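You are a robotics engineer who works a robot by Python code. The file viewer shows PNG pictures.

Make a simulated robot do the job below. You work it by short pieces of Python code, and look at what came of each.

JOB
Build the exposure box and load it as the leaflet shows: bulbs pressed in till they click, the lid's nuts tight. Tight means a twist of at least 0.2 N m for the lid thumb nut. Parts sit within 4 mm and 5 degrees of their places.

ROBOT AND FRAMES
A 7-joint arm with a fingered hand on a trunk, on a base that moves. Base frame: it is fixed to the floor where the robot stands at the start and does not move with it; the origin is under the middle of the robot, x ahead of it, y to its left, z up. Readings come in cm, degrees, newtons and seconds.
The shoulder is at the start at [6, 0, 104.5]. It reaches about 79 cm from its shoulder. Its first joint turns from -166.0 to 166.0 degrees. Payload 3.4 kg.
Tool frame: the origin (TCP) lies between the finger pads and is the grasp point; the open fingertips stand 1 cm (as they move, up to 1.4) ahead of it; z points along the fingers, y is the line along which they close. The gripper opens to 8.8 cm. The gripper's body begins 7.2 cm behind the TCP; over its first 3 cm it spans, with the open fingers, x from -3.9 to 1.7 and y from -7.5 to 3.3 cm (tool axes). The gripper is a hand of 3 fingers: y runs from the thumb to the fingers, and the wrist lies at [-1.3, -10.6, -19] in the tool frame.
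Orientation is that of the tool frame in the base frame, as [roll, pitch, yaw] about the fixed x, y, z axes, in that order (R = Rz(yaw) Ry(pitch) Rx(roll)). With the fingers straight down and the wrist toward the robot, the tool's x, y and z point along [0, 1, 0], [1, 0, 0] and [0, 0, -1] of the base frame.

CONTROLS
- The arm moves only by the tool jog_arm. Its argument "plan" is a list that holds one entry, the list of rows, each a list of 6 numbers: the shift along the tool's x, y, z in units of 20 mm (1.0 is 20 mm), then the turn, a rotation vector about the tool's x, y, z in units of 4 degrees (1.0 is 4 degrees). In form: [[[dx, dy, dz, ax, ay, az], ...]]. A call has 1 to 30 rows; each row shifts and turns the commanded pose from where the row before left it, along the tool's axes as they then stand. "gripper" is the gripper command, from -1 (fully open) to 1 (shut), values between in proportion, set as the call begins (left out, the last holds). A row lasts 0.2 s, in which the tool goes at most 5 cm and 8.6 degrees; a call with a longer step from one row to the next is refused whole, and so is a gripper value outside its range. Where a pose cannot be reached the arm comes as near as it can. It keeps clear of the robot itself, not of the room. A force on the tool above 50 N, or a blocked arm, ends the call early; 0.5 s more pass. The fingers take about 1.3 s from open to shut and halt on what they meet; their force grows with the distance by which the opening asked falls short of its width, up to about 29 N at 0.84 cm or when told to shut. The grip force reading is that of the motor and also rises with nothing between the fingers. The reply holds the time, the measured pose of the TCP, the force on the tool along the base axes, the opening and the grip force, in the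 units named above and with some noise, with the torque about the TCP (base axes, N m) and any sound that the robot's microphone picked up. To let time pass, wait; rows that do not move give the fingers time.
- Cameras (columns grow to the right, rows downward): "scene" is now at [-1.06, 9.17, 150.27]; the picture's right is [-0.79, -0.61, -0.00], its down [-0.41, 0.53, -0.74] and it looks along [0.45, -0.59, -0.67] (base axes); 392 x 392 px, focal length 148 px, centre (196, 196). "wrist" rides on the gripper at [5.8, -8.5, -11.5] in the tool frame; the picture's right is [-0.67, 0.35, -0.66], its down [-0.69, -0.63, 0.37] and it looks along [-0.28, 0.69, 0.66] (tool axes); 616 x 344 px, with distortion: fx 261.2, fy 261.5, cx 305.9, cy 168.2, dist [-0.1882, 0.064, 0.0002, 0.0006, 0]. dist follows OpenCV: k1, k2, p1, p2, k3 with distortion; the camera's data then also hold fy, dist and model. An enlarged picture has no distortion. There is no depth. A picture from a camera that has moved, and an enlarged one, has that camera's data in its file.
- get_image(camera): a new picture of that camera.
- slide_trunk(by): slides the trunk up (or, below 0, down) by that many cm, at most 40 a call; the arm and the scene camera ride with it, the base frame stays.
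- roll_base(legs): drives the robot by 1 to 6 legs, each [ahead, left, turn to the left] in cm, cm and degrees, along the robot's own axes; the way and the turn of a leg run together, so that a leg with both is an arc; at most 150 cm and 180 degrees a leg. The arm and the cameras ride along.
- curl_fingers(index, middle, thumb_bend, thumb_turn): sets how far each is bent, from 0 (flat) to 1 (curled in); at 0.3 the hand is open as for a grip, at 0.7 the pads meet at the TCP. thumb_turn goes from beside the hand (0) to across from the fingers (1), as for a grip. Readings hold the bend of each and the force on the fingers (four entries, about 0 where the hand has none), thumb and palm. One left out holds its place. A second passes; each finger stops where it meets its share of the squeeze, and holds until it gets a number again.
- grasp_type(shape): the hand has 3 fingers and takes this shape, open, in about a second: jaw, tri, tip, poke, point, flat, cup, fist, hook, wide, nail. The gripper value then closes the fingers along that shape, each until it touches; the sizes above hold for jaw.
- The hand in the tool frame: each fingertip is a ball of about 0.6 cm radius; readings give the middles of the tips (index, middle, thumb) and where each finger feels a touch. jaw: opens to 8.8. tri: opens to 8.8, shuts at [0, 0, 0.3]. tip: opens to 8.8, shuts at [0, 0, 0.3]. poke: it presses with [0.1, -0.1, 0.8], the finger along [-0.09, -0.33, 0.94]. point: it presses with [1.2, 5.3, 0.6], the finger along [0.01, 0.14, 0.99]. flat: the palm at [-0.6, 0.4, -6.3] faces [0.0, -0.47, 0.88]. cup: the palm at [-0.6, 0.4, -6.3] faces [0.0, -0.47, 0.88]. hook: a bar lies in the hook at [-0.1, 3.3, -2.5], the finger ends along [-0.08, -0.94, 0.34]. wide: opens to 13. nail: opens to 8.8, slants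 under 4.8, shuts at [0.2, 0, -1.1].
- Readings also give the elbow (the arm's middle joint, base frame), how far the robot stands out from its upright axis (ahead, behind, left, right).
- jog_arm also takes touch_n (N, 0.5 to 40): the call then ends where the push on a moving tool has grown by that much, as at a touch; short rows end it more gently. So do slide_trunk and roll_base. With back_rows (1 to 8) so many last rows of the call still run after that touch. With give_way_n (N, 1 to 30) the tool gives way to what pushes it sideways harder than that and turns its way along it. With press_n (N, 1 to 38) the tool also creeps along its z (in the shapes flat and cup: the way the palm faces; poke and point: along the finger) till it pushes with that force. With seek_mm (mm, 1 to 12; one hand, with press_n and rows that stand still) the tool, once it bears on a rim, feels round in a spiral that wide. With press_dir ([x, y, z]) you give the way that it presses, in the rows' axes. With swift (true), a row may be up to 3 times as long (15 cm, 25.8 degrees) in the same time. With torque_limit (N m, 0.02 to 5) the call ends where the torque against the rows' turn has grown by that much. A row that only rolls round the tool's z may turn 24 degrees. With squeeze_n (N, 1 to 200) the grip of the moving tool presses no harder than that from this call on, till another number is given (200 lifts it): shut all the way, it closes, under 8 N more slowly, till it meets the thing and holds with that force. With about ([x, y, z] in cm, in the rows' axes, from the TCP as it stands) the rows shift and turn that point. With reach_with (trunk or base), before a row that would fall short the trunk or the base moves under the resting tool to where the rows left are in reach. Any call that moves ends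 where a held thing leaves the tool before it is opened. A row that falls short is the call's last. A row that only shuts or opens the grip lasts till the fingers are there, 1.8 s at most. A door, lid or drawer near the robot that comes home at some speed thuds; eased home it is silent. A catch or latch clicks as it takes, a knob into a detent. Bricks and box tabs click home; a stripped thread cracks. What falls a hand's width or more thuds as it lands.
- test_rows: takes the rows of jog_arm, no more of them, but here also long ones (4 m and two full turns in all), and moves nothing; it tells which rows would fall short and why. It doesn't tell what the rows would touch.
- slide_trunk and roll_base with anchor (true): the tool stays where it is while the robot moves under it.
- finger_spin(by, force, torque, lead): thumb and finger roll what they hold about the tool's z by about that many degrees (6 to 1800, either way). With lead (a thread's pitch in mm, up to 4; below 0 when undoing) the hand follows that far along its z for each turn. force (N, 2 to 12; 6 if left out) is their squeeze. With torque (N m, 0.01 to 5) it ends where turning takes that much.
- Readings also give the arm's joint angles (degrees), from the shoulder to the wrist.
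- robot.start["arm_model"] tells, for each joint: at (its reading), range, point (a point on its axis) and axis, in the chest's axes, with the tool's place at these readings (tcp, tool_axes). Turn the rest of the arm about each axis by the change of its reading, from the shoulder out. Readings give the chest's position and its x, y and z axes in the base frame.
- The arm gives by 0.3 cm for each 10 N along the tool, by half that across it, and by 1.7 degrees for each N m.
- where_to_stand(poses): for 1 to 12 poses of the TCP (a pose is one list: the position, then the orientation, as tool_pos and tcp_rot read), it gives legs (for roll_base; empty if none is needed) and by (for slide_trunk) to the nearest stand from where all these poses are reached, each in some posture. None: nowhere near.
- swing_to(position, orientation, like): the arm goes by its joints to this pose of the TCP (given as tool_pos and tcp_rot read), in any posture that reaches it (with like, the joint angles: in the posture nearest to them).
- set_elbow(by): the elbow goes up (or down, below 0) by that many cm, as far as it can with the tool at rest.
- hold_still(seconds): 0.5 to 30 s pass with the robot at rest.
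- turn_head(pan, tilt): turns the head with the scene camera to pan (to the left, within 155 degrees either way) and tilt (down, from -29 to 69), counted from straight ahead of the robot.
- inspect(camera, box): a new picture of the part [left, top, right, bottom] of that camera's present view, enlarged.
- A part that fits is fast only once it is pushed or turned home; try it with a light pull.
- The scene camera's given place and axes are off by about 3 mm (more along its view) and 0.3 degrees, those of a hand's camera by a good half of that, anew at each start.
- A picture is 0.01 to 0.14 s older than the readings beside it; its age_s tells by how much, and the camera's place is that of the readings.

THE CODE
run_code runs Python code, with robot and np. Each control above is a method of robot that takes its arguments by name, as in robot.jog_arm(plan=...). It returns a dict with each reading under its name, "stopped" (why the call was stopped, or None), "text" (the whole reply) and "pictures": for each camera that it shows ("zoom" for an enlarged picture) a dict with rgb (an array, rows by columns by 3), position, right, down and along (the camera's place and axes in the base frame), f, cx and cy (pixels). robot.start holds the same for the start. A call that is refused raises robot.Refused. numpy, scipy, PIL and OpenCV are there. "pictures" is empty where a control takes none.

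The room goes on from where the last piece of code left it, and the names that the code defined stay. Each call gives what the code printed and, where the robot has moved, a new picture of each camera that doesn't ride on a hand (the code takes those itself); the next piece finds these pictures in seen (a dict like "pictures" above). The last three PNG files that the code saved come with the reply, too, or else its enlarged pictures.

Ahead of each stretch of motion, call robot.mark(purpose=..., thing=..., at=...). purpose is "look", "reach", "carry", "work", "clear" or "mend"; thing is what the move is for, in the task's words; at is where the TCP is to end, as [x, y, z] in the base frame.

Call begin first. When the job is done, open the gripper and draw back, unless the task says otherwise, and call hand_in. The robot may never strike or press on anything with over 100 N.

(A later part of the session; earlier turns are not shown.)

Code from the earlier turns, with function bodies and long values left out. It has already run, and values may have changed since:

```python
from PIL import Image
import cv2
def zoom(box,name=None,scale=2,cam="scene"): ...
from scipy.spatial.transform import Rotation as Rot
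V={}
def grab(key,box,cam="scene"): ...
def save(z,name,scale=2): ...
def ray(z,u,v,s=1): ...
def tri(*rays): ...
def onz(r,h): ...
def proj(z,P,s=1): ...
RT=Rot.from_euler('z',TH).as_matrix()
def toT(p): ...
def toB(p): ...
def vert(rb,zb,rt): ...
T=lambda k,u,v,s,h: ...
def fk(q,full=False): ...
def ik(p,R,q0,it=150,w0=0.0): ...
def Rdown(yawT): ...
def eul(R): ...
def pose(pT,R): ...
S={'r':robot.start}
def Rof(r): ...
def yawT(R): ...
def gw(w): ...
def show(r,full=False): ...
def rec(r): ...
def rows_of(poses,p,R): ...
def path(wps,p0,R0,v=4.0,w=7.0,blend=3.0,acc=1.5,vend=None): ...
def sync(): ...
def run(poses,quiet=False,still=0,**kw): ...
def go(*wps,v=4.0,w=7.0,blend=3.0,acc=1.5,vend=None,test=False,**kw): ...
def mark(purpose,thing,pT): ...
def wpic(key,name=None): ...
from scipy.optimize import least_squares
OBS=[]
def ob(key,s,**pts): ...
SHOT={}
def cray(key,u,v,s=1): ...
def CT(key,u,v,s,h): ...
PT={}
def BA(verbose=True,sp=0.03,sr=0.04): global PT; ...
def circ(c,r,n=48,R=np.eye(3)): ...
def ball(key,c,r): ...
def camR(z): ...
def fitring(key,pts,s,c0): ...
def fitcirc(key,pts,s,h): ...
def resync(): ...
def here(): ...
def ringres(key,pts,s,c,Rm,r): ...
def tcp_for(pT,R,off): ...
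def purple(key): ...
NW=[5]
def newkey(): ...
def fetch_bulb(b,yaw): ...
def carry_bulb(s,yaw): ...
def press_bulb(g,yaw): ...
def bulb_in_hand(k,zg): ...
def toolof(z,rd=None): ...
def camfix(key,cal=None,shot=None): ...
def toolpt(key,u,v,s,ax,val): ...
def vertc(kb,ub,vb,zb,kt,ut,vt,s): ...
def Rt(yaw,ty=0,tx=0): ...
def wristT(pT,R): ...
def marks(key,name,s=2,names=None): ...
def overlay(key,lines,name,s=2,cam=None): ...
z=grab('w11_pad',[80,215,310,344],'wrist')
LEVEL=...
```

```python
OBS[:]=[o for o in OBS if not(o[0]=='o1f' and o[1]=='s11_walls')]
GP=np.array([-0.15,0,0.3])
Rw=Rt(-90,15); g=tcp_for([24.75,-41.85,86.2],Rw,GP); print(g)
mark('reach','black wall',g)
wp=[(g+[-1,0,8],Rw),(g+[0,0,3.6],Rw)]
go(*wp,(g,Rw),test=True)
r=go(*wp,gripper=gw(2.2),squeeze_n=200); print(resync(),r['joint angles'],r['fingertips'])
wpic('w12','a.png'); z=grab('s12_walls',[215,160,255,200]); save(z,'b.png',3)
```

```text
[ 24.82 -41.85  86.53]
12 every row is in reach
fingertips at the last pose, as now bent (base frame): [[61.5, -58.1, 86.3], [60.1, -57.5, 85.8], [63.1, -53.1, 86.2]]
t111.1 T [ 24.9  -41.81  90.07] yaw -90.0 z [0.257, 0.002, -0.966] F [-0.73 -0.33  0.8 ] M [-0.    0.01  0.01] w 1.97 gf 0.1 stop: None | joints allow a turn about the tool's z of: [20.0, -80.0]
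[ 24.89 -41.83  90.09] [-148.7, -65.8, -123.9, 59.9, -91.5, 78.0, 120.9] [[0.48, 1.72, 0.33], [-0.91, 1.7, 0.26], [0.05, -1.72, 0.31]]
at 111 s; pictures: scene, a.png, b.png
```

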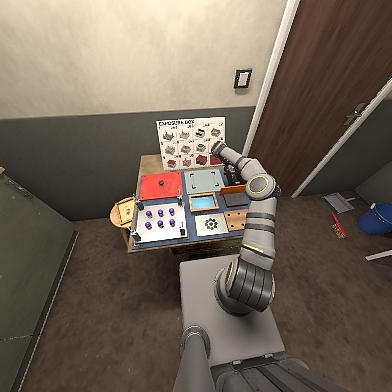

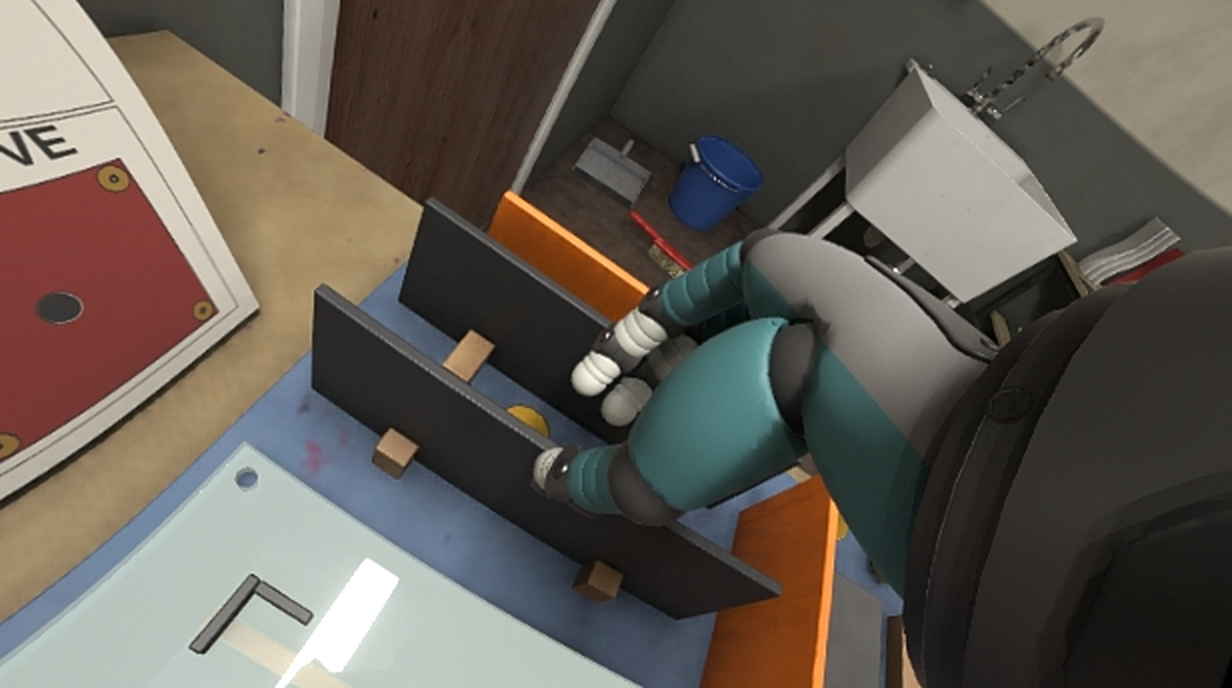

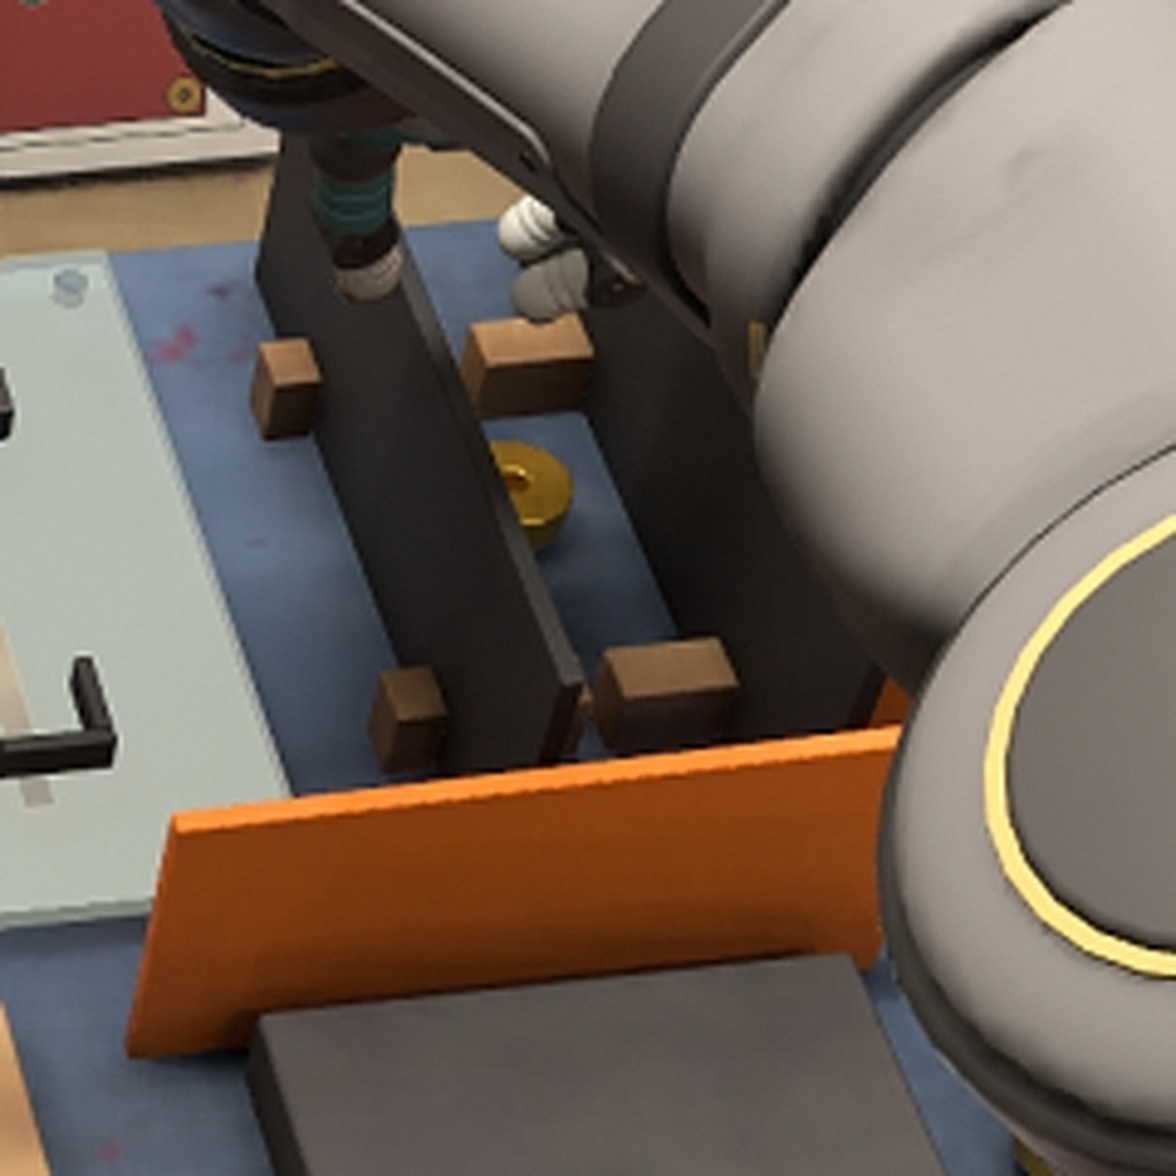

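```python
from scipy.ndimage import map_coordinates, gaussian_filter
def boxedges(dims):
    a,b,c=np.array(dims)/2; E=[]
    for ax in range(3):
        o=[i for i in range(3) if i!=ax]
        for s1 in(-1,1):
            for s2 in(-1,1):
                p=np.zeros(3); p[o[0]]=s1*dims[o[0]]/2; p[o[1]]=s2*dims[o[1]]/2
                p0=p.copy(); p1=p.copy(); p0[ax]=-dims[ax]/2; p1[ax]=dims[ax]/2
                n1=np.zeros(3); n1[o[0]]=s1; n2=np.zeros(3); n2[o[1]]=s2
                E.append((p0,p1,n1,n2))
    return E
def boxlines(dims,c,R,key=None):
    L=[]
    for p0,p1,n1,n2 in boxedges(dims):
        if key is not None:
            d=camfix(key)['position']-(c+R@(p0+p1)/2)
            if d@(R@n1)<0 and d@(R@n2)<0: continue
        L.append(c+np.linspace(p0,p1,12)@R.T)
    return L
def fitbox(keys,dims,c,R,rad=(8,4,2.5),free=(0,1,2,3,4,5),prior=(1,1,1,5,5,5),thr=6,verbose=True,only=None):
    """silhouette edges of a box against pictures"""
    c0,R0=c.copy(),R.copy(); x=np.zeros(6); free=list(free)
    IM={k:gaussian_filter(np.sqrt(V[k]['rgb'].astype(float))*16,(0.6,0.6,0)) for k in keys}
    def pose(x): return c0+R0@x[:3],R0@Rot.from_rotvec(x[3:],degrees=True).as_matrix()
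    for rr in rad:
        c,R=pose(x); M=[]
        for k in keys:
            z=camfix(k); H,W=IM[k].shape[:2]
            for p0,p1,n1,n2 in boxedges(dims):
                d=z['position']-(c+R@(p0+p1)/2)
                if (d@(R@n1)>0)==(d@(R@n2)>0): continue
                n=max(4,int(np.linalg.norm(p1-p0)*4)); P=p0+(p1-p0)*np.linspace(.04,.96,n)[:,None]
                if np.linalg.norm(p1-p0)<0.6: P=p0+(p1-p0)*np.array([.4,.5,.6])[:,None]
                if only is not None: P=P[only(k,P)]
                if not len(P): continue
                uv=proj(z,c+P@R.T); t=proj(z,c+(P+(p1-p0)*.01)@R.T)-uv; t/=np.linalg.norm(t,axis=1)[:,None]; nn=np.stack([-t[:,1],t[:,0]],1)
                ss=np.arange(-rr,rr+.01,.25)
                for Pi,u,ni in zip(P,uv,nn):
                    if not(3<u[0]<W-3 and 3<u[1]<H-3): continue
                    q=u-0.5+ss[:,None]*ni
                    pr=np.stack([map_coordinates(IM[k][...,j],[q[:,1],q[:,0]],order=1,mode='nearest') for j in range(3)],1)
                    gr=np.linalg.norm(np.gradient(pr,0.25,axis=0),axis=1); gs=gaussian_filter(gr,1.5); i=np.argmax(gs)
                    if gs[i]>thr and 0<i<len(ss)-1: M.append((k,Pi,u+ss[i]*ni,ni))
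        G={k:[np.array([m[j] for m in M if m[0]==k]) for j in(1,2,3)] for k in keys if any(m[0]==k for m in M)}; Z={k:camfix(k) for k in G}
        def f(xf):
            y=x.copy(); y[free]=xf; c,R=pose(y)
            return np.concatenate([((proj(Z[k],c+G[k][0]@R.T)-G[k][1])*G[k][2]).sum(1) for k in G]+[y/np.array(prior)])
        o=least_squares(f,x[free],loss='cauchy',f_scale=0.7); x[free]=o.x
    c,R=pose(x)
    if verbose: print('fit n',len(M),'inl',int((np.abs(o.fun)<1).sum()),'dx',x)
    return c,R
def pe(c,R): return 'c %s rpy(T) %s'%(toT(c).round(2),Rot.from_matrix(RT.T@R).as_euler('xyz',degrees=True).round(2))
def RTz(a): return RT@Rot.from_euler('z',a,degrees=True).as_matrix()
BW=(19.4,0.4,7.0); OW=(15.4,0.4,7.0)
z=grab('w12_z',[140,120,410,330],'wrist')
c,R=fitbox(['w12_z'],BW,toB([24.75,-41.85,84.2]),RTz(0),free=(0,1,2,5)); print(pe(c,R))
overlay('w12_z',boxlines(BW,c,R,'w12_z'),'a.png')
```

```text
fit n 184 inl 183 dx [0.02 0.04 0.03 0.   0.   0.11]
c [ 24.77 -41.81  84.23] rpy(T) [0.   0.   0.11]
at 111 s; pictures: a.png
```

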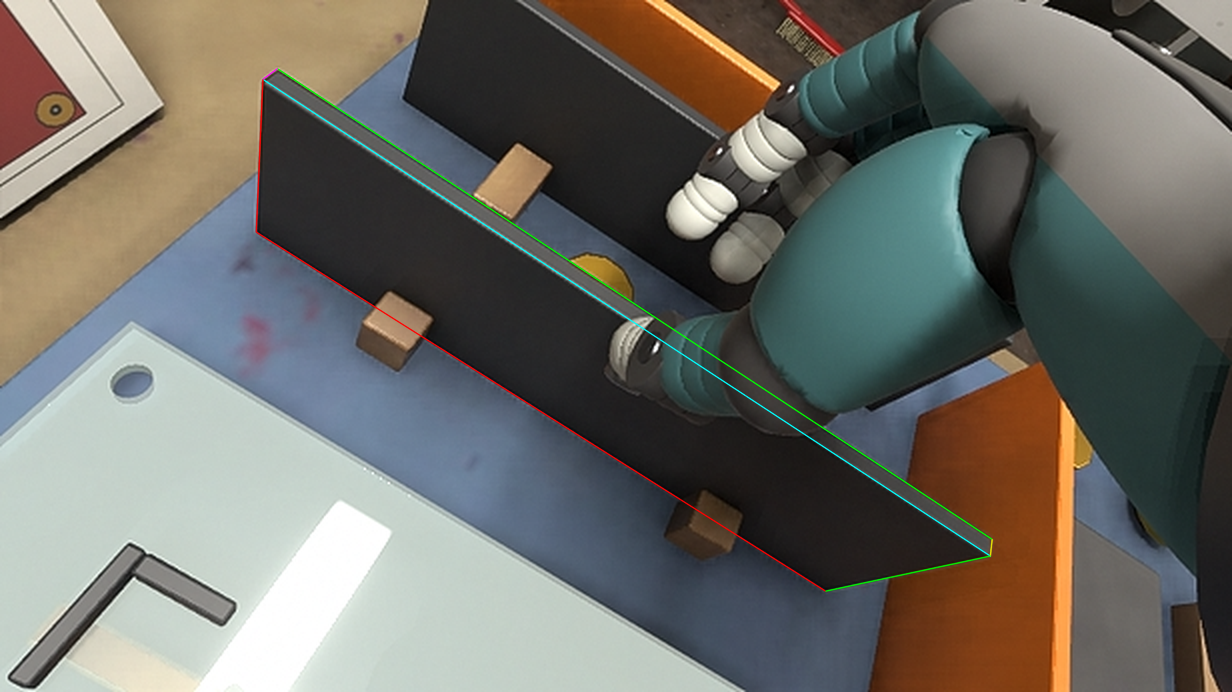

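```python
g=tcp_for([24.77,-41.81,86.2],Rw,GP)
r=go((g,Rw),v=2); print(resync()-g)
r=run([],still=1,gripper=1,squeeze_n=25); print(r['fingertips'],r['finger forces'])
HOLD={}
def hold(c,R):
    p,Rr=S['p'],S['R']; HOLD['c']=Rr.T@(c-p); HOLD['R']=Rr.T@R
def held(): return S['p']+S['R']@HOLD['c'],S['R']@HOLD['R']
resync(); hold(c,R)
mark('carry','black wall',[7.9,-0.5,88.7])
r=go((here()+[0,0,11],Rw),v=3); print(r['fingertips'],r['finger forces']); resync()
wpic('w13'); z=grab('w13_z',[130,90,420,344],'wrist')
c,R=fitbox(['w13_z'],BW,*held(),rad=(14,6,2.5)); print(pe(c,R)); hold(c,R)
overlay('w13_z',boxlines(BW,c,R,'w13_z'),'a.png')
```

```text
t112.3 T [ 24.9  -41.82  86.47] yaw -90.0 z [0.259, 0.002, -0.966] F [-0.12  0.27 -0.7 ] M [-0.05 -0.01 -0.01] w 1.97 gf 0.1 stop: None | joints allow a turn about the tool's z of: [20.0, -80.0]
[ 0.05 -0.04 -0.07]
t114.0 T [ 24.9  -41.82  86.43] yaw -90.0 z [0.257, 0.002, -0.966] F [ 0.83 -0.61 -0.3 ] M [-0.04  0.04 -0.02] w 0.0 gf 24.5 stop: None | mean force: [-0.11, -0.18, 0.08] / touch: [[0.43, 0.32, 0.28], [-0.48, 0.29, 0.32], [0.06, -0.22, 0.24]] / joints allow a turn about the tool's z of: [20.0, -80.0]
[[0.55, 0.53, 0.3], [-0.51, 0.55, 0.28], [0.13, -0.55, 0.17]] [18.2, 11.5, 0.0, 0.0, 26.4, 0.1]
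t115.7 T [ 24.8  -41.78  97.52] yaw -90.0 z [0.257, 0.002, -0.966] F [0.16 0.62 0.1 ] M [0.02 0.01 0.  ] w 0.0 gf 25.3 stop: None | touch: [[0.44, 0.29, 0.37], [-0.89, 0.11, 0.34], [0.09, -0.28, 0.3]] / joints allow a turn about the tool's z of: [10.0, -150.0]
[[0.58, 0.55, 0.27], [-0.97, 0.38, 0.3], [0.13, -0.55, 0.17]] [16.4, 7.2, 0.0, 0.1, 23.5, 0.0]
fit n 163 inl 164 dx [ 0.43 -0.34 -1.02  3.95  0.27 -6.65]
c [ 25.11 -42.08  94.33] rpy(T) [ 4.    0.53 -6.51]
at 116 s; pictures: scene, a.png
```

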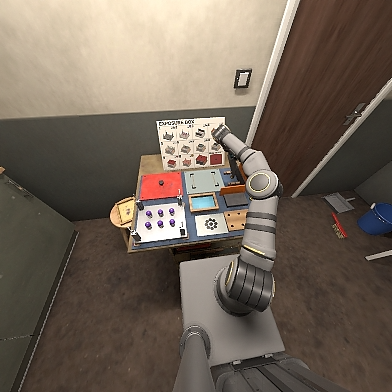

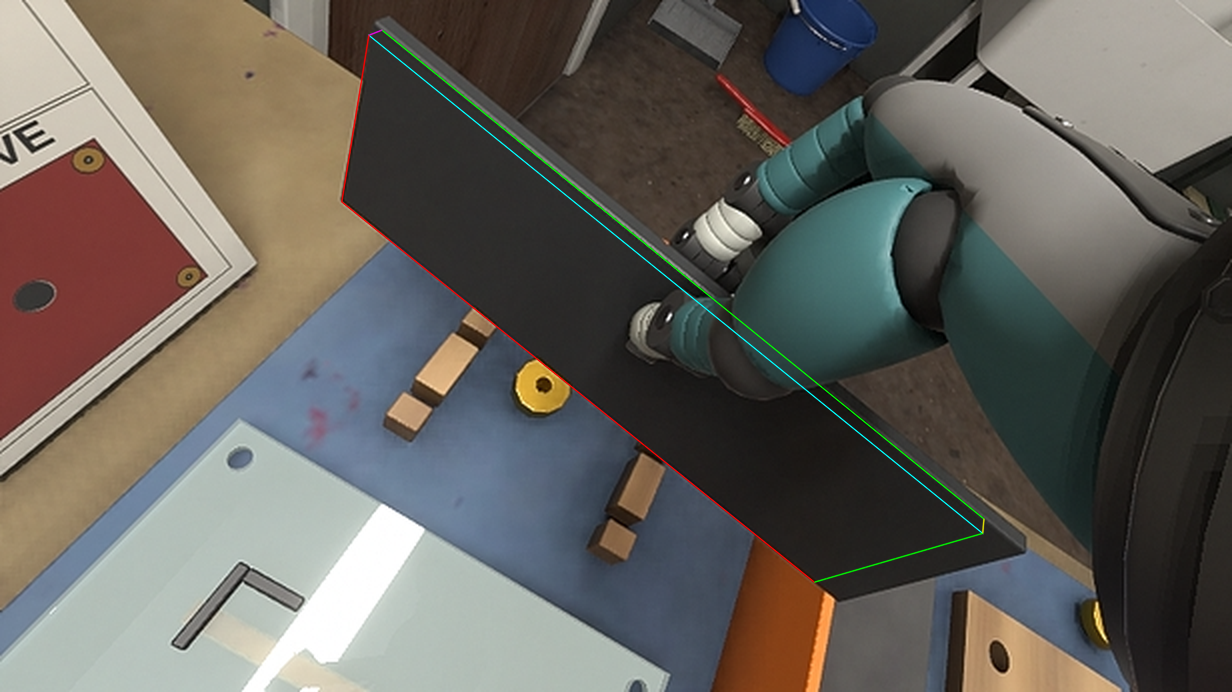

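```python
def pnp(obs,c,R,prior=(5,5,5,30,30,30)):
    """obs: (key,u,v,s,model point)"""
    def pose(x): return c+R@x[:3],R@Rot.from_rotvec(x[3:],degrees=True).as_matrix()
    def f(x):
        cc,RR=pose(x); return np.concatenate([(proj(camfix(k),cc+RR@np.array(P))[0]-np.array([u,v])/s) for k,u,v,s,P in obs]+[x/np.array(prior)])
    o=least_squares(f,np.zeros(6)); print('pnp res',np.abs(o.fun[:-6]).max().round(2)); return pose(o.x)
c,R=pnp([('w13_z',374,25,2,[9.7,.2,3.5]),('w13_z',343,201,2,[9.7,.2,-3.5]),('w13_z',835,600,2,[-9.7,.2,-3.5]),('w13_z',1026,554,2,[-9.7,.2,3.5])],c,R); print(pe(c,R))
c,R=fitbox(['w13_z'],BW,c,R,rad=(3,2)); print(pe(c,R)); hold(c,R)
overlay('w13_z',boxlines(BW,c,R,'w13_z'),'a.png')
```

```text
pnp res 1.13
c [ 24.69 -41.64  95.24] rpy(T) [ 4.16  0.04 -6.29]
fit n 191 inl 195 dx [ 0.04  0.04  0.09  0.59  0.27 -0.19]
c [ 24.73 -41.61  95.34] rpy(T) [ 4.75  0.33 -6.46]
at 116 s; pictures: a.png
```

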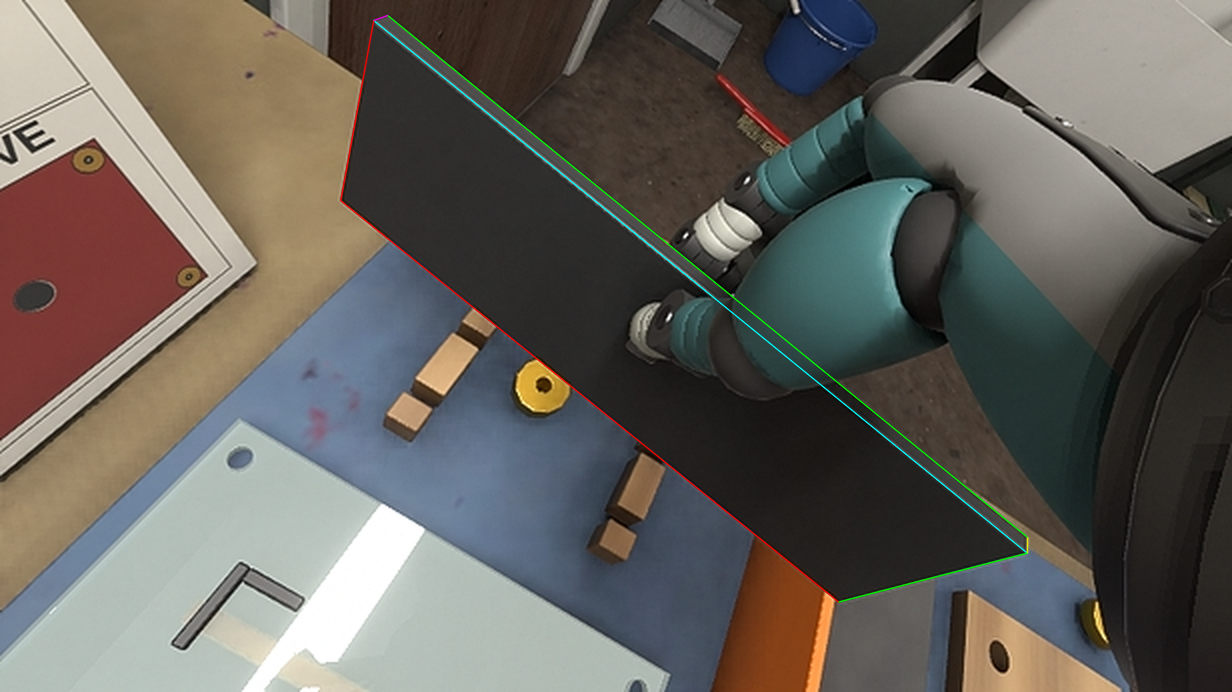

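```python
def tool4(cT,R):
    Rr=R@HOLD['R'].T; return np.asarray(cT,float)-RT.T@Rr@HOLD['c'],Rr
wp=[tool4([24.5,-40,99.5],RTz(0)),tool4([15,-22,101.5],RTz(45)),tool4([7.95,-0.52,100.6],RTz(90))]
go(*wp,test=True)
r=go(*wp,blend=5); print(r['fingertips'],r['finger forces'],r['joint angles']); resync()
wpic('w14'); z=grab('w14_z',[130,90,420,344],'wrist')
c,R=fitbox(['w14_z'],BW,*held(),rad=(6,3,2)); print(pe(c,R)); hold(c,R)
overlay('w14_z',boxlines(BW,c,R,'w14_z')+[toB(PT[n]) for n in ('rodFL','rodFR')],'a.png')
z=grab('s14_z',[125,150,195,225]); overlay('s14_z',boxlines(BW,c,R,'s14_z'),'b.png',3)
```

```text
17 every row is in reach
fingertips at the last pose, as now bent (base frame): [[64.4, -10.4, 102.5], [63.8, -11.8, 102.1], [63.2, -10.5, 102.4]]
t119.6 T [  7.94  -0.39 102.69] yaw 6.5 z [0.054, 0.254, -0.966] F [ 0.06  0.36 -1.1 ] M [0.01 0.   0.01] w 0.0 gf 24.7 stop: None | touch: [[0.61, 0.29, 0.28], [-0.92, 0.08, 0.32], [0.02, -0.29, 0.32]] / joints allow a turn about the tool's z of: [40.0, -120.0]
[[0.58, 0.55, 0.27], [-0.94, 0.5, 0.4], [0.13, -0.55, 0.17]] [15.4, 8.1, 0.0, 0.0, 23.6, 0.0] [-142.5, -43.1, -87.6, 107.8, -82.4, 50.8, 81.9]
fit n 197 inl 199 dx [ 0.02 -0.02  0.01  0.26 -0.34  1.79]
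c [  8.    -0.52 100.45] rpy(T) [-0.04  0.11 91.72]
at 120 s; pictures: scene, a.png, b.png
```

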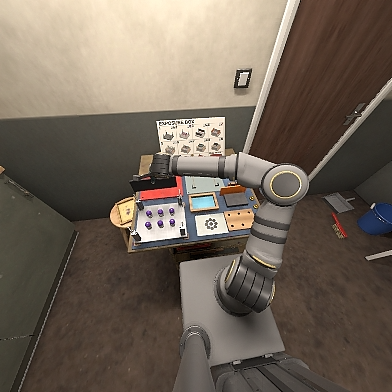

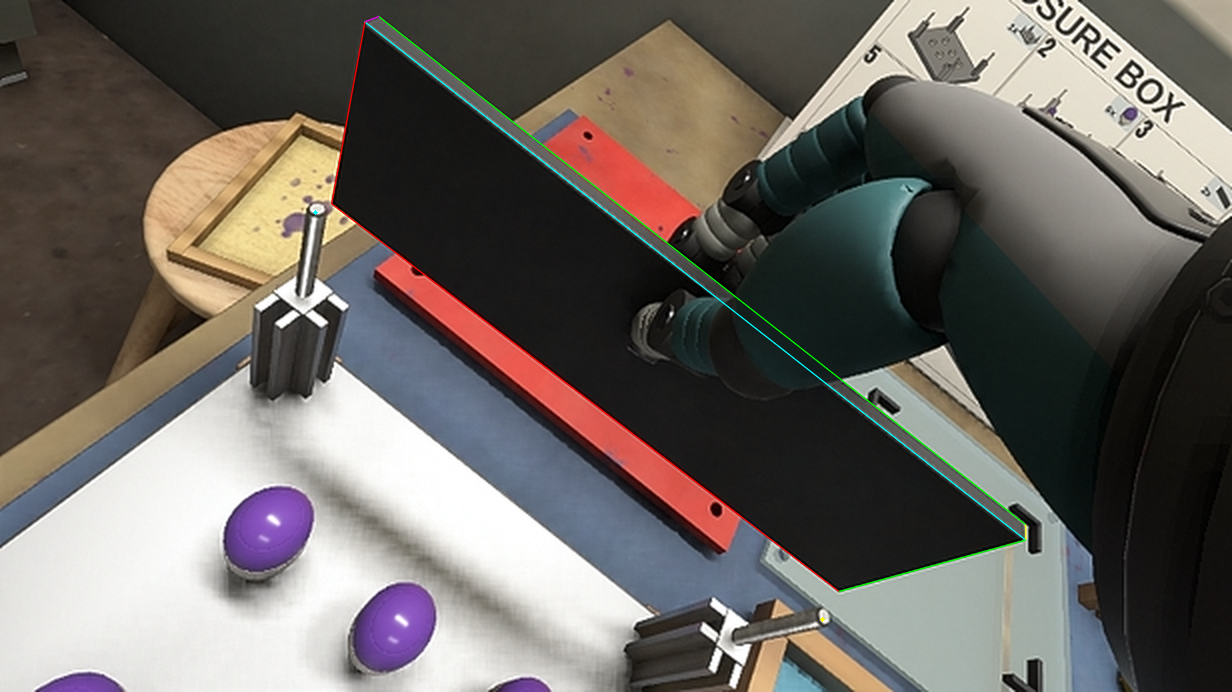

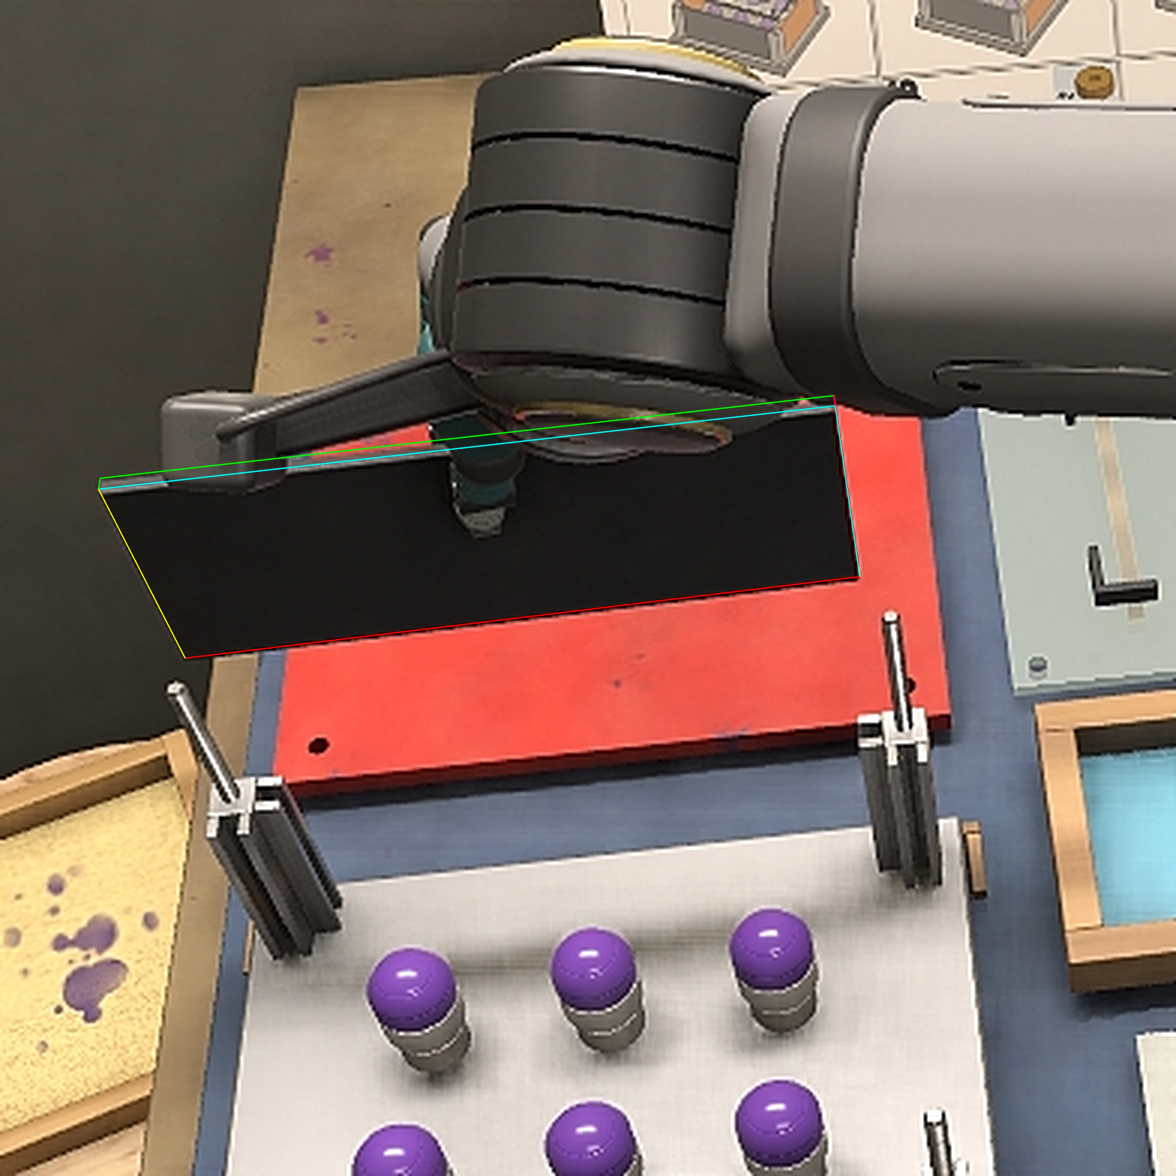

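```python
BC=np.mean([PT[n] for n in('rodFL','rodFR','rodNL','rodNR')],0); print(BC); BY=0.12; HU,HV=8.52,10.52; ZP=89.85
def B(u,v,z): return np.r_[BC[:2]+Rot.from_euler('z',BY,degrees=True).as_matrix()[:2,:2]@[u,v],z]
def postlines():
    L=[]
    for su in(-1,1):
        for sv in(-1,1):
            for a,b in [((.32,-1.45),(.32,-.65)),((-.32,-1.45),(-.32,-.65)),((.32,-.65),(-.32,-.65))]:
                L.append(np.array([toB(B(su*(HU+p[0]),sv*(HV+p[1]),ZP)) for p in(a,b)]))
                L.append(np.array([toB(B(su*(HU+p[1]),sv*(HV+p[0]),ZP)) for p in(a,b)]))
    return L
def boxaround(cam,P,half):
    z=robot.get_image(camera=cam)['pictures'][cam]; u,v=proj(z,P)[0]; H,W=z['rgb'].shape[:2]; hw=half*W/H
    u=np.clip(u,hw,W-hw); v=np.clip(v,half,H-half)
    return [int(u-hw),int(v-half),int(u+hw),int(v+half)]
def side(names,out):
    ims=[Image.open(n) for n in names]; W=max(i.width for i in ims); o=Image.new('RGB',(W,sum(i.height for i in ims))); y=0
    for i in ims: o.paste(i,(0,y)); y+=i.height
    o.save(out)
def lookwall(dims,rad=(6,3,2),ends=True):
    resync(); NW[0]+=1; k='w%d'%NW[0]; wpic(k); grab(k+'_z',[130,90,420,344],'wrist')
    c,R=fitbox([k+'_z'],dims,*held(),rad=rad); print(k,pe(c,R)); hold(c,R)
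    if ends:
        for n,s in(('l',1),('r',-1)):
            grab(k+'_'+n,boxaround('wrist',c+R@np.array([s*dims[0]/2,0,-3.8]),30),'wrist'); overlay(k+'_'+n,boxlines(dims,c,R,k+'_z')+postlines(),'t_%s.png'%n)
        side(['t_l.png','t_r.png'],'a.png')
        import os; os.remove('t_l.png'); os.remove('t_r.png')
    else: overlay(k+'_z',boxlines(dims,c,R,k+'_z')+postlines(),'a.png')
    return c,R
NW[0]=14
r=go(tool4(B(HU,0,93.9),RTz(90+BY)),v=2.5,touch_n=5); print(r['fingertips'])
c,R=lookwall(BW); print(B(HU,0,93.9))
```

```text
[-0.57 -0.53 95.19]
t122.7 T [ 7.65 -0.22 95.87] yaw 5.0 z [0.052, 0.262, -0.964] F [ 0.44 -0.24 -0.9 ] M [ 0.03 -0.01  0.  ] w 0.0 gf 25.0 stop: None | touch: [[0.44, 0.3, 0.23], [-1.05, 0.09, 0.26], [-0.1, -0.26, 0.28]] / joints allow a turn about the tool's z of: [40.0, -130.0]
[[0.58, 0.55, 0.27], [-1.18, 0.39, 0.27], [-0.02, -0.66, 0.23]]
fit n 195 inl 201 dx [-0.16 -0.01 -0.01 -0.09  2.07 -0.81]
w15 c [ 7.7  -0.48 93.7 ] rpy(T) [ 0.32  1.64 89.5 ]
[ 7.95 -0.51 93.9 ]
at 123 s; pictures: scene, a.png
```

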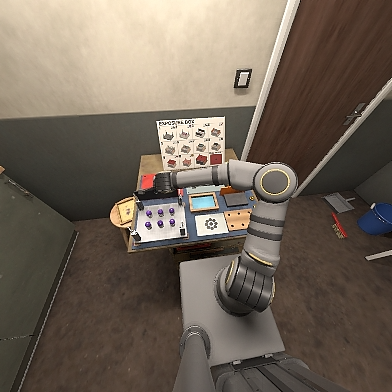

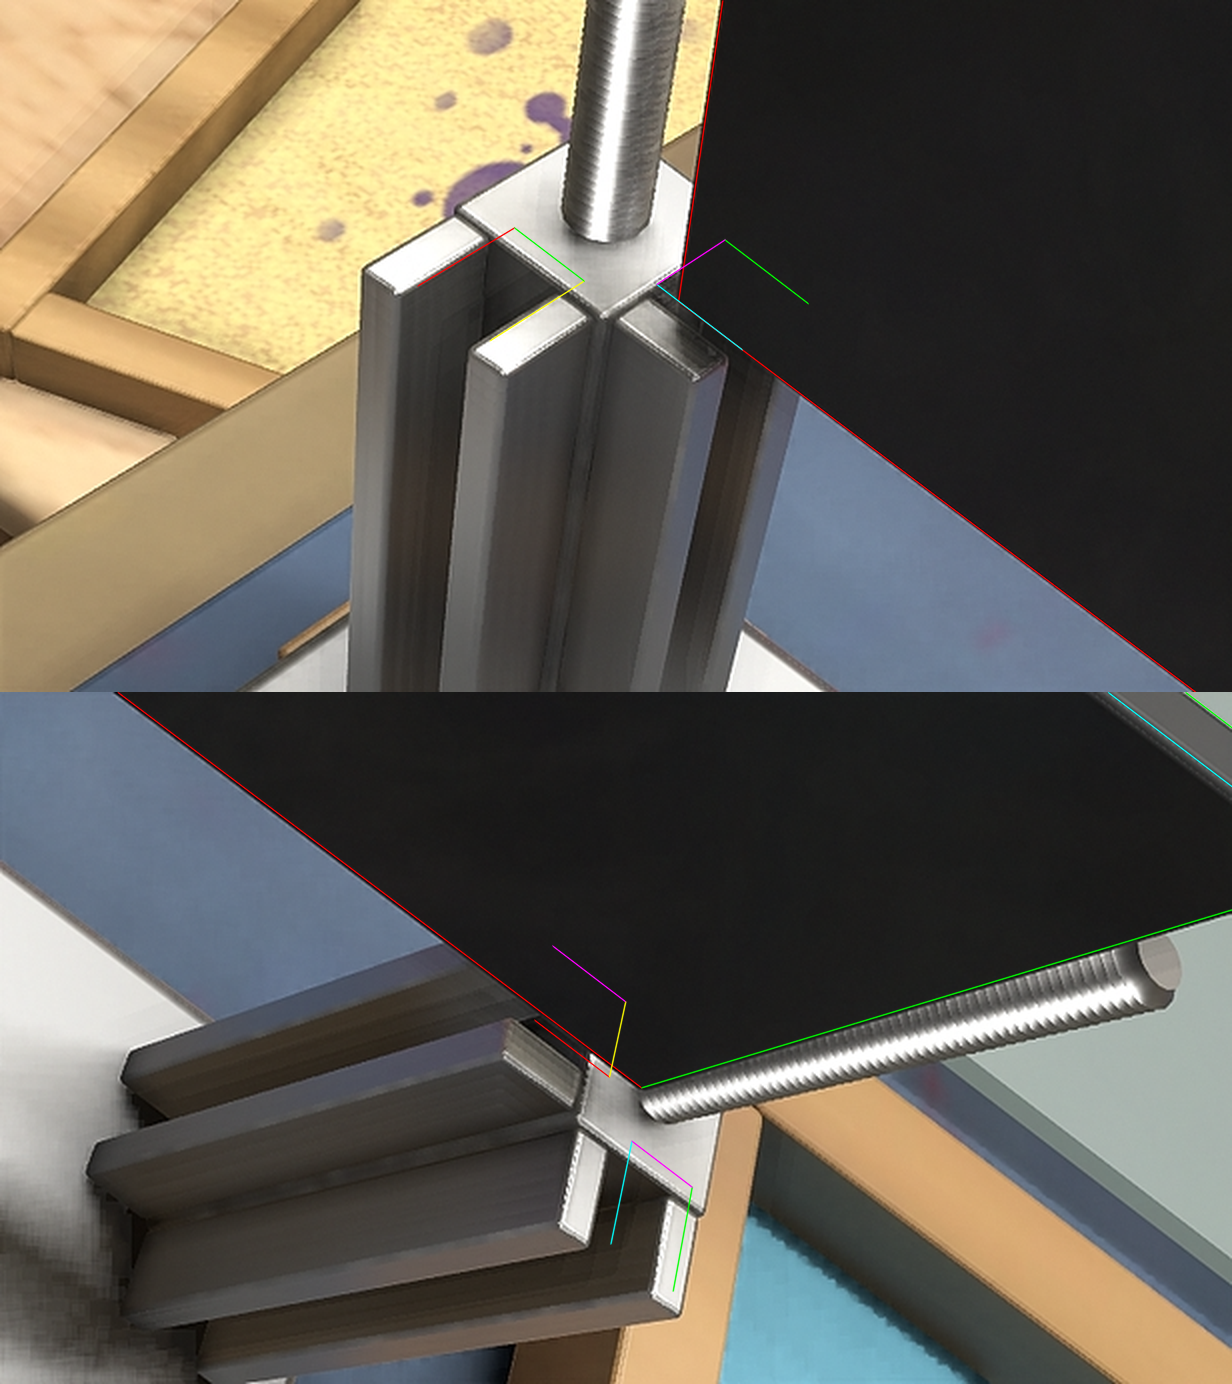

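```python
ob('w15_l',2,cFLi=(604,318),cFLa=(456,210)); ob('w15_r',2,cFRi=(579,430),cFRa=(703,524),rodFR=(1160,273))
ob('w3_post',2,cFLi=(556,468),cFLa=(482,421)); ob('w14_z',2,cFLi=(305,313),rodFL=(316,209),rodFR=(824,616),cFRi=(718,643),lidhFL=(588,135),lidhNR=(716,509))
ob('s14_z',3,rodFL=(174,688),rodFR=(890,618),lidhNL=(317,745))
LEVEL.append(['cFLi','cFLa','cFRi','cFRa'])
BA(sp=0.06,sr=0.05)
for n in ['cFLi','cFLa','cFRi','rodFL','rodFR','rodNL','rodNR','A1']: print(n,PT[n])
print(CT('w15_r',703,524,2,PT['cFLi'][2]))
```

```text
wrist [ 0.04  0.28 -0.27  0.01 -0.14 -0.03] +- [0.11 0.09 0.11 0.06 0.06 0.06]
scene [-0.02 -0.2   0.43  0.01  0.16 -0.24] +- [0.12 0.14 0.13 0.07 0.07 0.06]
s0 [-0.02 -0.01  0.02 -0.01 -0.02  0.  ]
s11 [ 0.01  0.01  0.    0.02  0.01 -0.01]
s14 [ 0.02 -0.    0.    0.    0.02 -0.01]
s3 [-0.01 -0.01 -0.02 -0.02 -0.    0.01]
w0 [ 0.05 -0.01 -0.01  0.    0.    0.02]
w1 [ 0.01  0.03 -0.02 -0.01 -0.   -0.02]
w10 [-0.09 -0.06  0.01  0.01 -0.02  0.  ]
w11 [-0.01  0.02  0.   -0.01 -0.01  0.02]
w14 [-0.05  0.07 -0.02 -0.02 -0.01  0.01]
w15 [ 0.12 -0.04  0.05  0.01  0.03 -0.  ]
w2 [-0.02 -0.01 -0.01  0.02 -0.01 -0.02]
w3 [-0.04 -0.02 -0.02 -0.01 -0.01  0.02]
w6 [-0.06 -0.03  0.    0.02  0.01 -0.03]
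w7 [ 0.04 -0.01  0.01  0.    0.01 -0.  ]
w8 [ 0.06  0.02  0.01 -0.    0.01 -0.  ]
w9 [ 0.01  0.07 -0.01 -0.01  0.   -0.  ]
  res s11_glass brNRi [1.9 0.2]
  res w0_film glFL [-2.07 -0.14]
cFLi [ 7.29  9.31 89.88]
cFLa [ 7.26 10.64 89.88]
cFRi [  7.33 -10.37  89.88]
rodFL [ 7.88 10.02 95.3 ]
rodFR [  7.95 -11.02  95.3 ]
rodNL [-9.14  9.98 95.3 ]
rodNR [ -9.1  -11.05  95.3 ]
A1 [ 2.52  5.09 84.  ]
[  7.33 -11.69  89.88]
at 123 s; pictures: none, as the robot has not moved
```

```python
BC=np.mean([PT[n] for n in('rodFL','rodFR','rodNL','rodNR')],0); BY=0.15; ZP=89.88; ZR=95.3; print(BC)
def postsegs(which=None):
    L=[]; h=.66
    for su in(-1,1):
        for sv in(-1,1):
            if which and (su,sv) not in which: continue
            q=lambda a,b: toB(B(su*(HU+a),sv*(HV+b),ZP))
            for a,b in [((-h,-h),(h,-h)),((h,-h),(h,h)),((h,h),(-h,h)),((-h,h),(-h,-h))]: L.append((q(*a),q(*b)))
            for s in(-1,1):
                for a,b in [((s*.34,-h),(s*.34,-1.47)),((s*.34,-1.47),(s*.63,-1.47)),((s*.63,-1.47),(s*.63,-h))]:
                    L.append((q(*a),q(*b))); L.append((q(*a[::-1]),q(*b[::-1])))
    return L
def postlines(): return [np.array(s) for s in postsegs()]+[circ(toB(B(su*HU,sv*HV,ZR)),0.2) for su in(-1,1) for sv in(-1,1)]
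def rodsegs(cam,z0=None):
    L=[]
    for su in(-1,1):
        for sv in(-1,1):
            a=toB(B(su*HU,sv*HV,(z0 or ZP)+0.2)); b=toB(B(su*HU,sv*HV,ZR-0.2)); n=np.cross(a-cam,[0,0,1.]); n/=np.linalg.norm(n)
            L+=[(a+s*.3*n,b+s*.3*n) for s in(-1,1)]
    return L
def fitshot(keys,segs,rad=(14,7,4),occl=None,thr=8):
    k0=keys[0].split('_')[0]; x=SHOT.get(k0,np.zeros(6)).copy()
    IM={k:gaussian_filter(np.sqrt(V[k]['rgb'].astype(float))*16,(1.0,1.0,0)) for k in keys}
    for rr in rad:
        SHOT[k0]=x.copy(); G={}
        for k in keys:
            z=camfix(k); H,W=IM[k].shape[:2]; M=[]
            for a,b in segs:
                if (a-z['position'])@z['along']<2: continue
                n=max(2,int(np.linalg.norm(b-a)*6)); P=a+(b-a)*np.linspace(.2,.8,n)[:,None]
                uv=proj(z,P); t=proj(z,P+(b-a)*.01)-uv; t/=np.linalg.norm(t,axis=1)[:,None]; nn=np.stack([-t[:,1],t[:,0]],1); ss=np.arange(-rr,rr+.01,.5)
                for Pi,u,ni in zip(P,uv,nn):
                    if not(3<u[0]<W-3 and 3<u[1]<H-3): continue
                    q=u-0.5+ss[:,None]*ni
                    pr=np.stack([map_coordinates(IM[k][...,j],[q[:,1],q[:,0]],order=1,mode='nearest') for j in range(3)],1)
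                    gs=np.linalg.norm(np.gradient(pr,0.5,axis=0),axis=1); i=np.argmax(gs*np.exp(-(ss/rr)**2))
                    if gs[i]>thr and 0<i<len(ss)-1: M.append((Pi,u+ss[i]*ni,ni))
            if M: G[k]=[np.array([m[j] for m in M]) for j in range(3)]
        def f(y): return np.concatenate([((proj(camfix(k,None,{k0:y}),G[k][0])-G[k][1])*G[k][2]).sum(1)/2 for k in G]+[3*y/np.array([.1,.1,.1,.06,.06,.06])])
        o=least_squares(f,x,loss='soft_l1',f_scale=0.7); x=o.x
    SHOT[k0]=x; print('shot',k0,x,'n',len(o.fun),'inl',int((np.abs(o.fun)<1).sum()))
def toolfix(k):
    p,R=toolof(V[k]); z0=camfix(k,None,{}); z1=camfix(k); D=camR(z1)@camR(z0).T
    S['p']=z1['position']+D@(p-z0['position']); S['R']=D@R
def endsview(k,dims,c,R):
    for n in 'lr': overlay(k+'_'+n,boxlines(dims,c,R,k+'_z')+postlines(),'t_%s.png'%n)
    side(['t_l.png','t_r.png'],'a.png'); import os; os.remove('t_l.png'); os.remove('t_r.png')
def lookwall(dims,rad=(6,3,2),ends=True):
    resync(); NW[0]+=1; k='w%d'%NW[0]; wpic(k); grab(k+'_z',[130,90,420,344],'wrist')
    c,R=fitbox([k+'_z'],dims,*held(),rad=rad); hold(c,R)
    if ends:
        for n,s in(('l',1),('r',-1)):
            e=c+R@np.array([s*dims[0]/2,0,0]); e[2]=ZP+0.5
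            grab(k+'_'+n,boxaround('wrist',e,34),'wrist')
        fitshot([k+'_l',k+'_r'],postsegs()+rodsegs(camfix(k)['position'])); toolfix(k); c,R=held(); endsview(k,dims,c,R)
    else: overlay(k+'_z',boxlines(dims,c,R,k+'_z')+postlines(),'a.png')
    print(k,pe(c,R),'bottom ends',toT(c+R@[dims[0]/2,0,-3.5]),toT(c+R@[-dims[0]/2,0,-3.5]))
    return c,R
k='w15'; fitshot([k+'_l',k+'_r'],postsegs()+rodsegs(camfix(k)['position'])); toolfix(k)
c,R=fitbox([k+'_z'],BW,*held(),rad=(4,2)); hold(c,R); print(pe(c,R),toT(c+R@[9.7,0,-3.5]),toT(c+R@[-9.7,0,-3.5]),B(HU,0,0)); endsview(k,BW,c,R)
```

```text
[-0.6  -0.52 95.3 ]
shot w15 [ 0.1  -0.03 -0.04  0.    0.    0.  ] n 159 inl 148
fit n 195 inl 201 dx [-0.03  0.03  0.09 -0.01 -0.    0.02]
c [ 7.7  -0.56 93.89] rpy(T) [ 0.32  1.64 89.52] [ 7.76  9.03 90.11] [  7.6  -10.36  90.66] [ 7.92 -0.5   0.  ]
at 123 s; pictures: a.png
```

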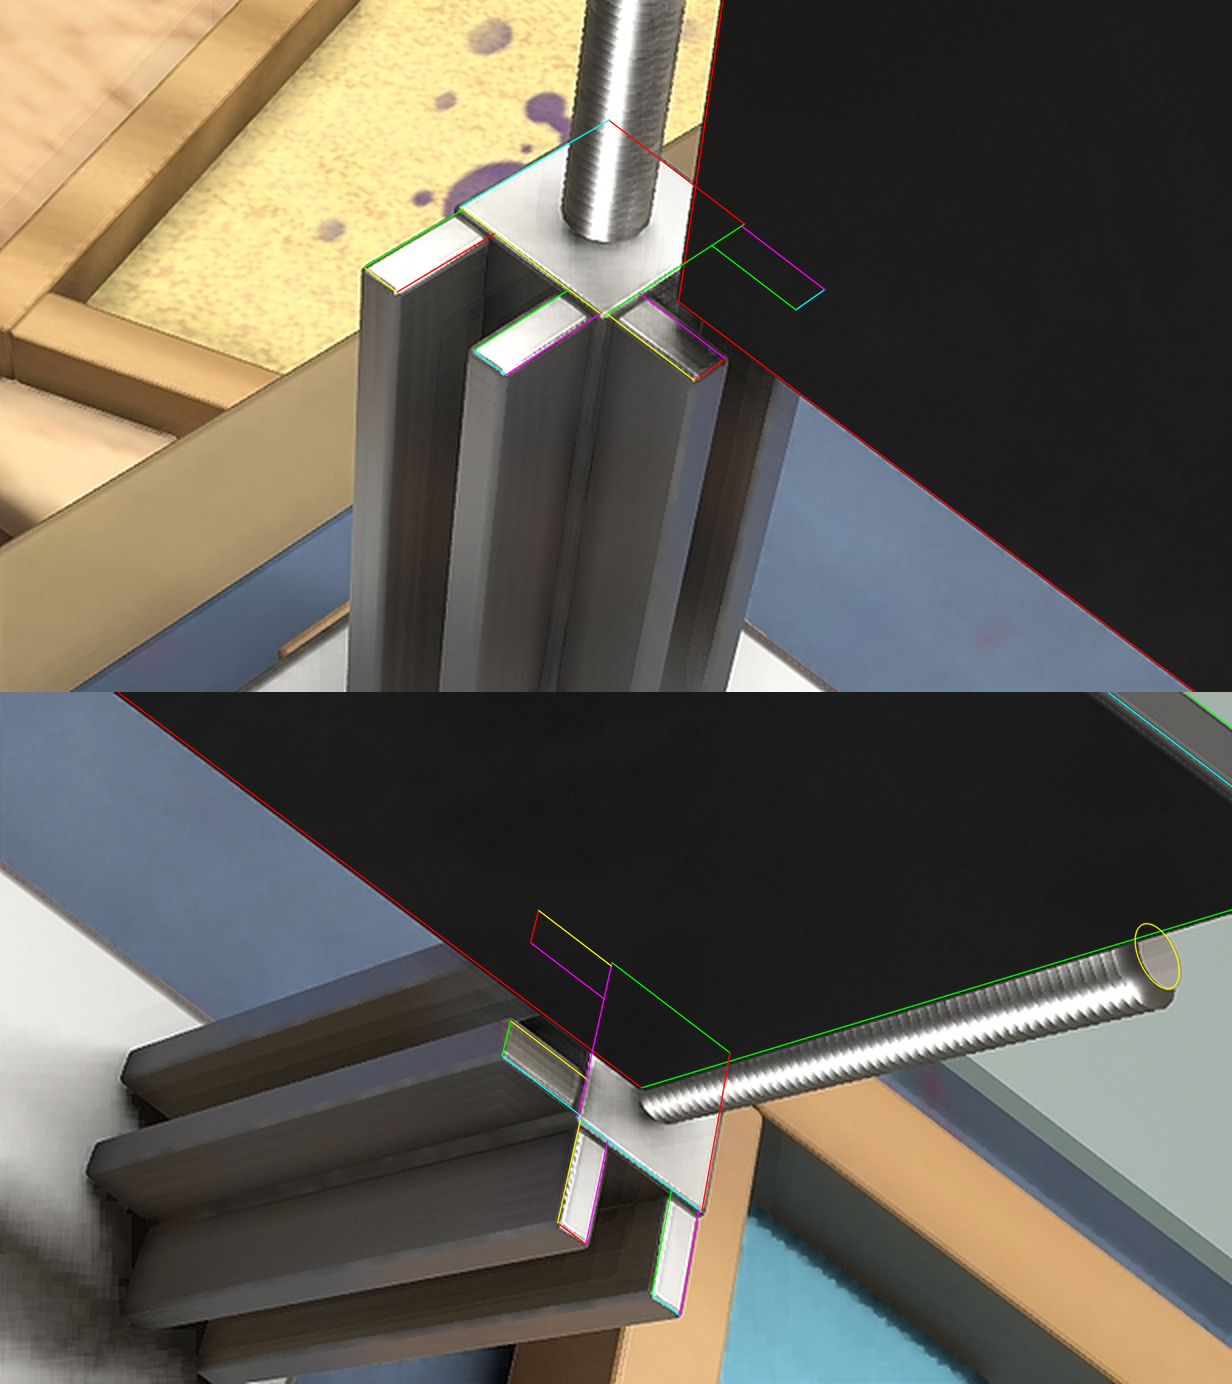

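```python
def objrows(lst):
    out=[]
    for cT,R in lst:
        p,Rr=tool4(cT,R); out.append((toB(p),Rr))
    return out
def enter(u,v,yaw,zs=(90.4,90.3,90.1,89.9,89.7,89.45,89.2),touch=3):
    return run(objrows([(B(u,v,z+3.5),RTz(yaw+BY)) for z in zs]),touch_n=touch)
mark('work','black wall',[7.9,-0.4,88.6])
r=enter(HU,0,90); print(r['fingertips'])
c,R=lookwall(BW)
```

```text
t124.9 T [ 7.98 -0.32 95.11] yaw 5.2 z [0.061, 0.284, -0.957] F [-0.36  2.25 -0.2 ] M [-0.07  0.   -0.05] w 0.0 gf 24.6 stop: stopped in row 7: the force on the tool changed by as much as was asked; the commanded pose now lies on the row's line, as far along as the tool got | touch: [[0.45, 0.26, 0.31], [-0.83, 0.07, 0.35], [-0.03, -0.33, 0.26]] / joints allow a turn about the tool's z of: [40.0, -30.0] / stopped in row 7: the force on the tool changed by as much as was asked; the commanded pose now lies on the row's line, as far along as the tool got
[[0.46, 0.58, 0.32], [-1.11, 0.48, 0.39], [-0.02, -0.66, 0.23]]
fit n 201 inl 205 dx [-0.    0.    0.01  0.42  1.65  0.56]
shot w16 [-0.03  0.03 -0.03  0.   -0.01 -0.06] n 205 inl 196
w16 c [ 7.95 -0.49 92.94] rpy(T) [ 0.1   2.05 90.5 ] bottom ends [ 7.86  9.08 89.1 ] [  8.02 -10.31  89.79]
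at 125 s; pictures: scene, a.png
```

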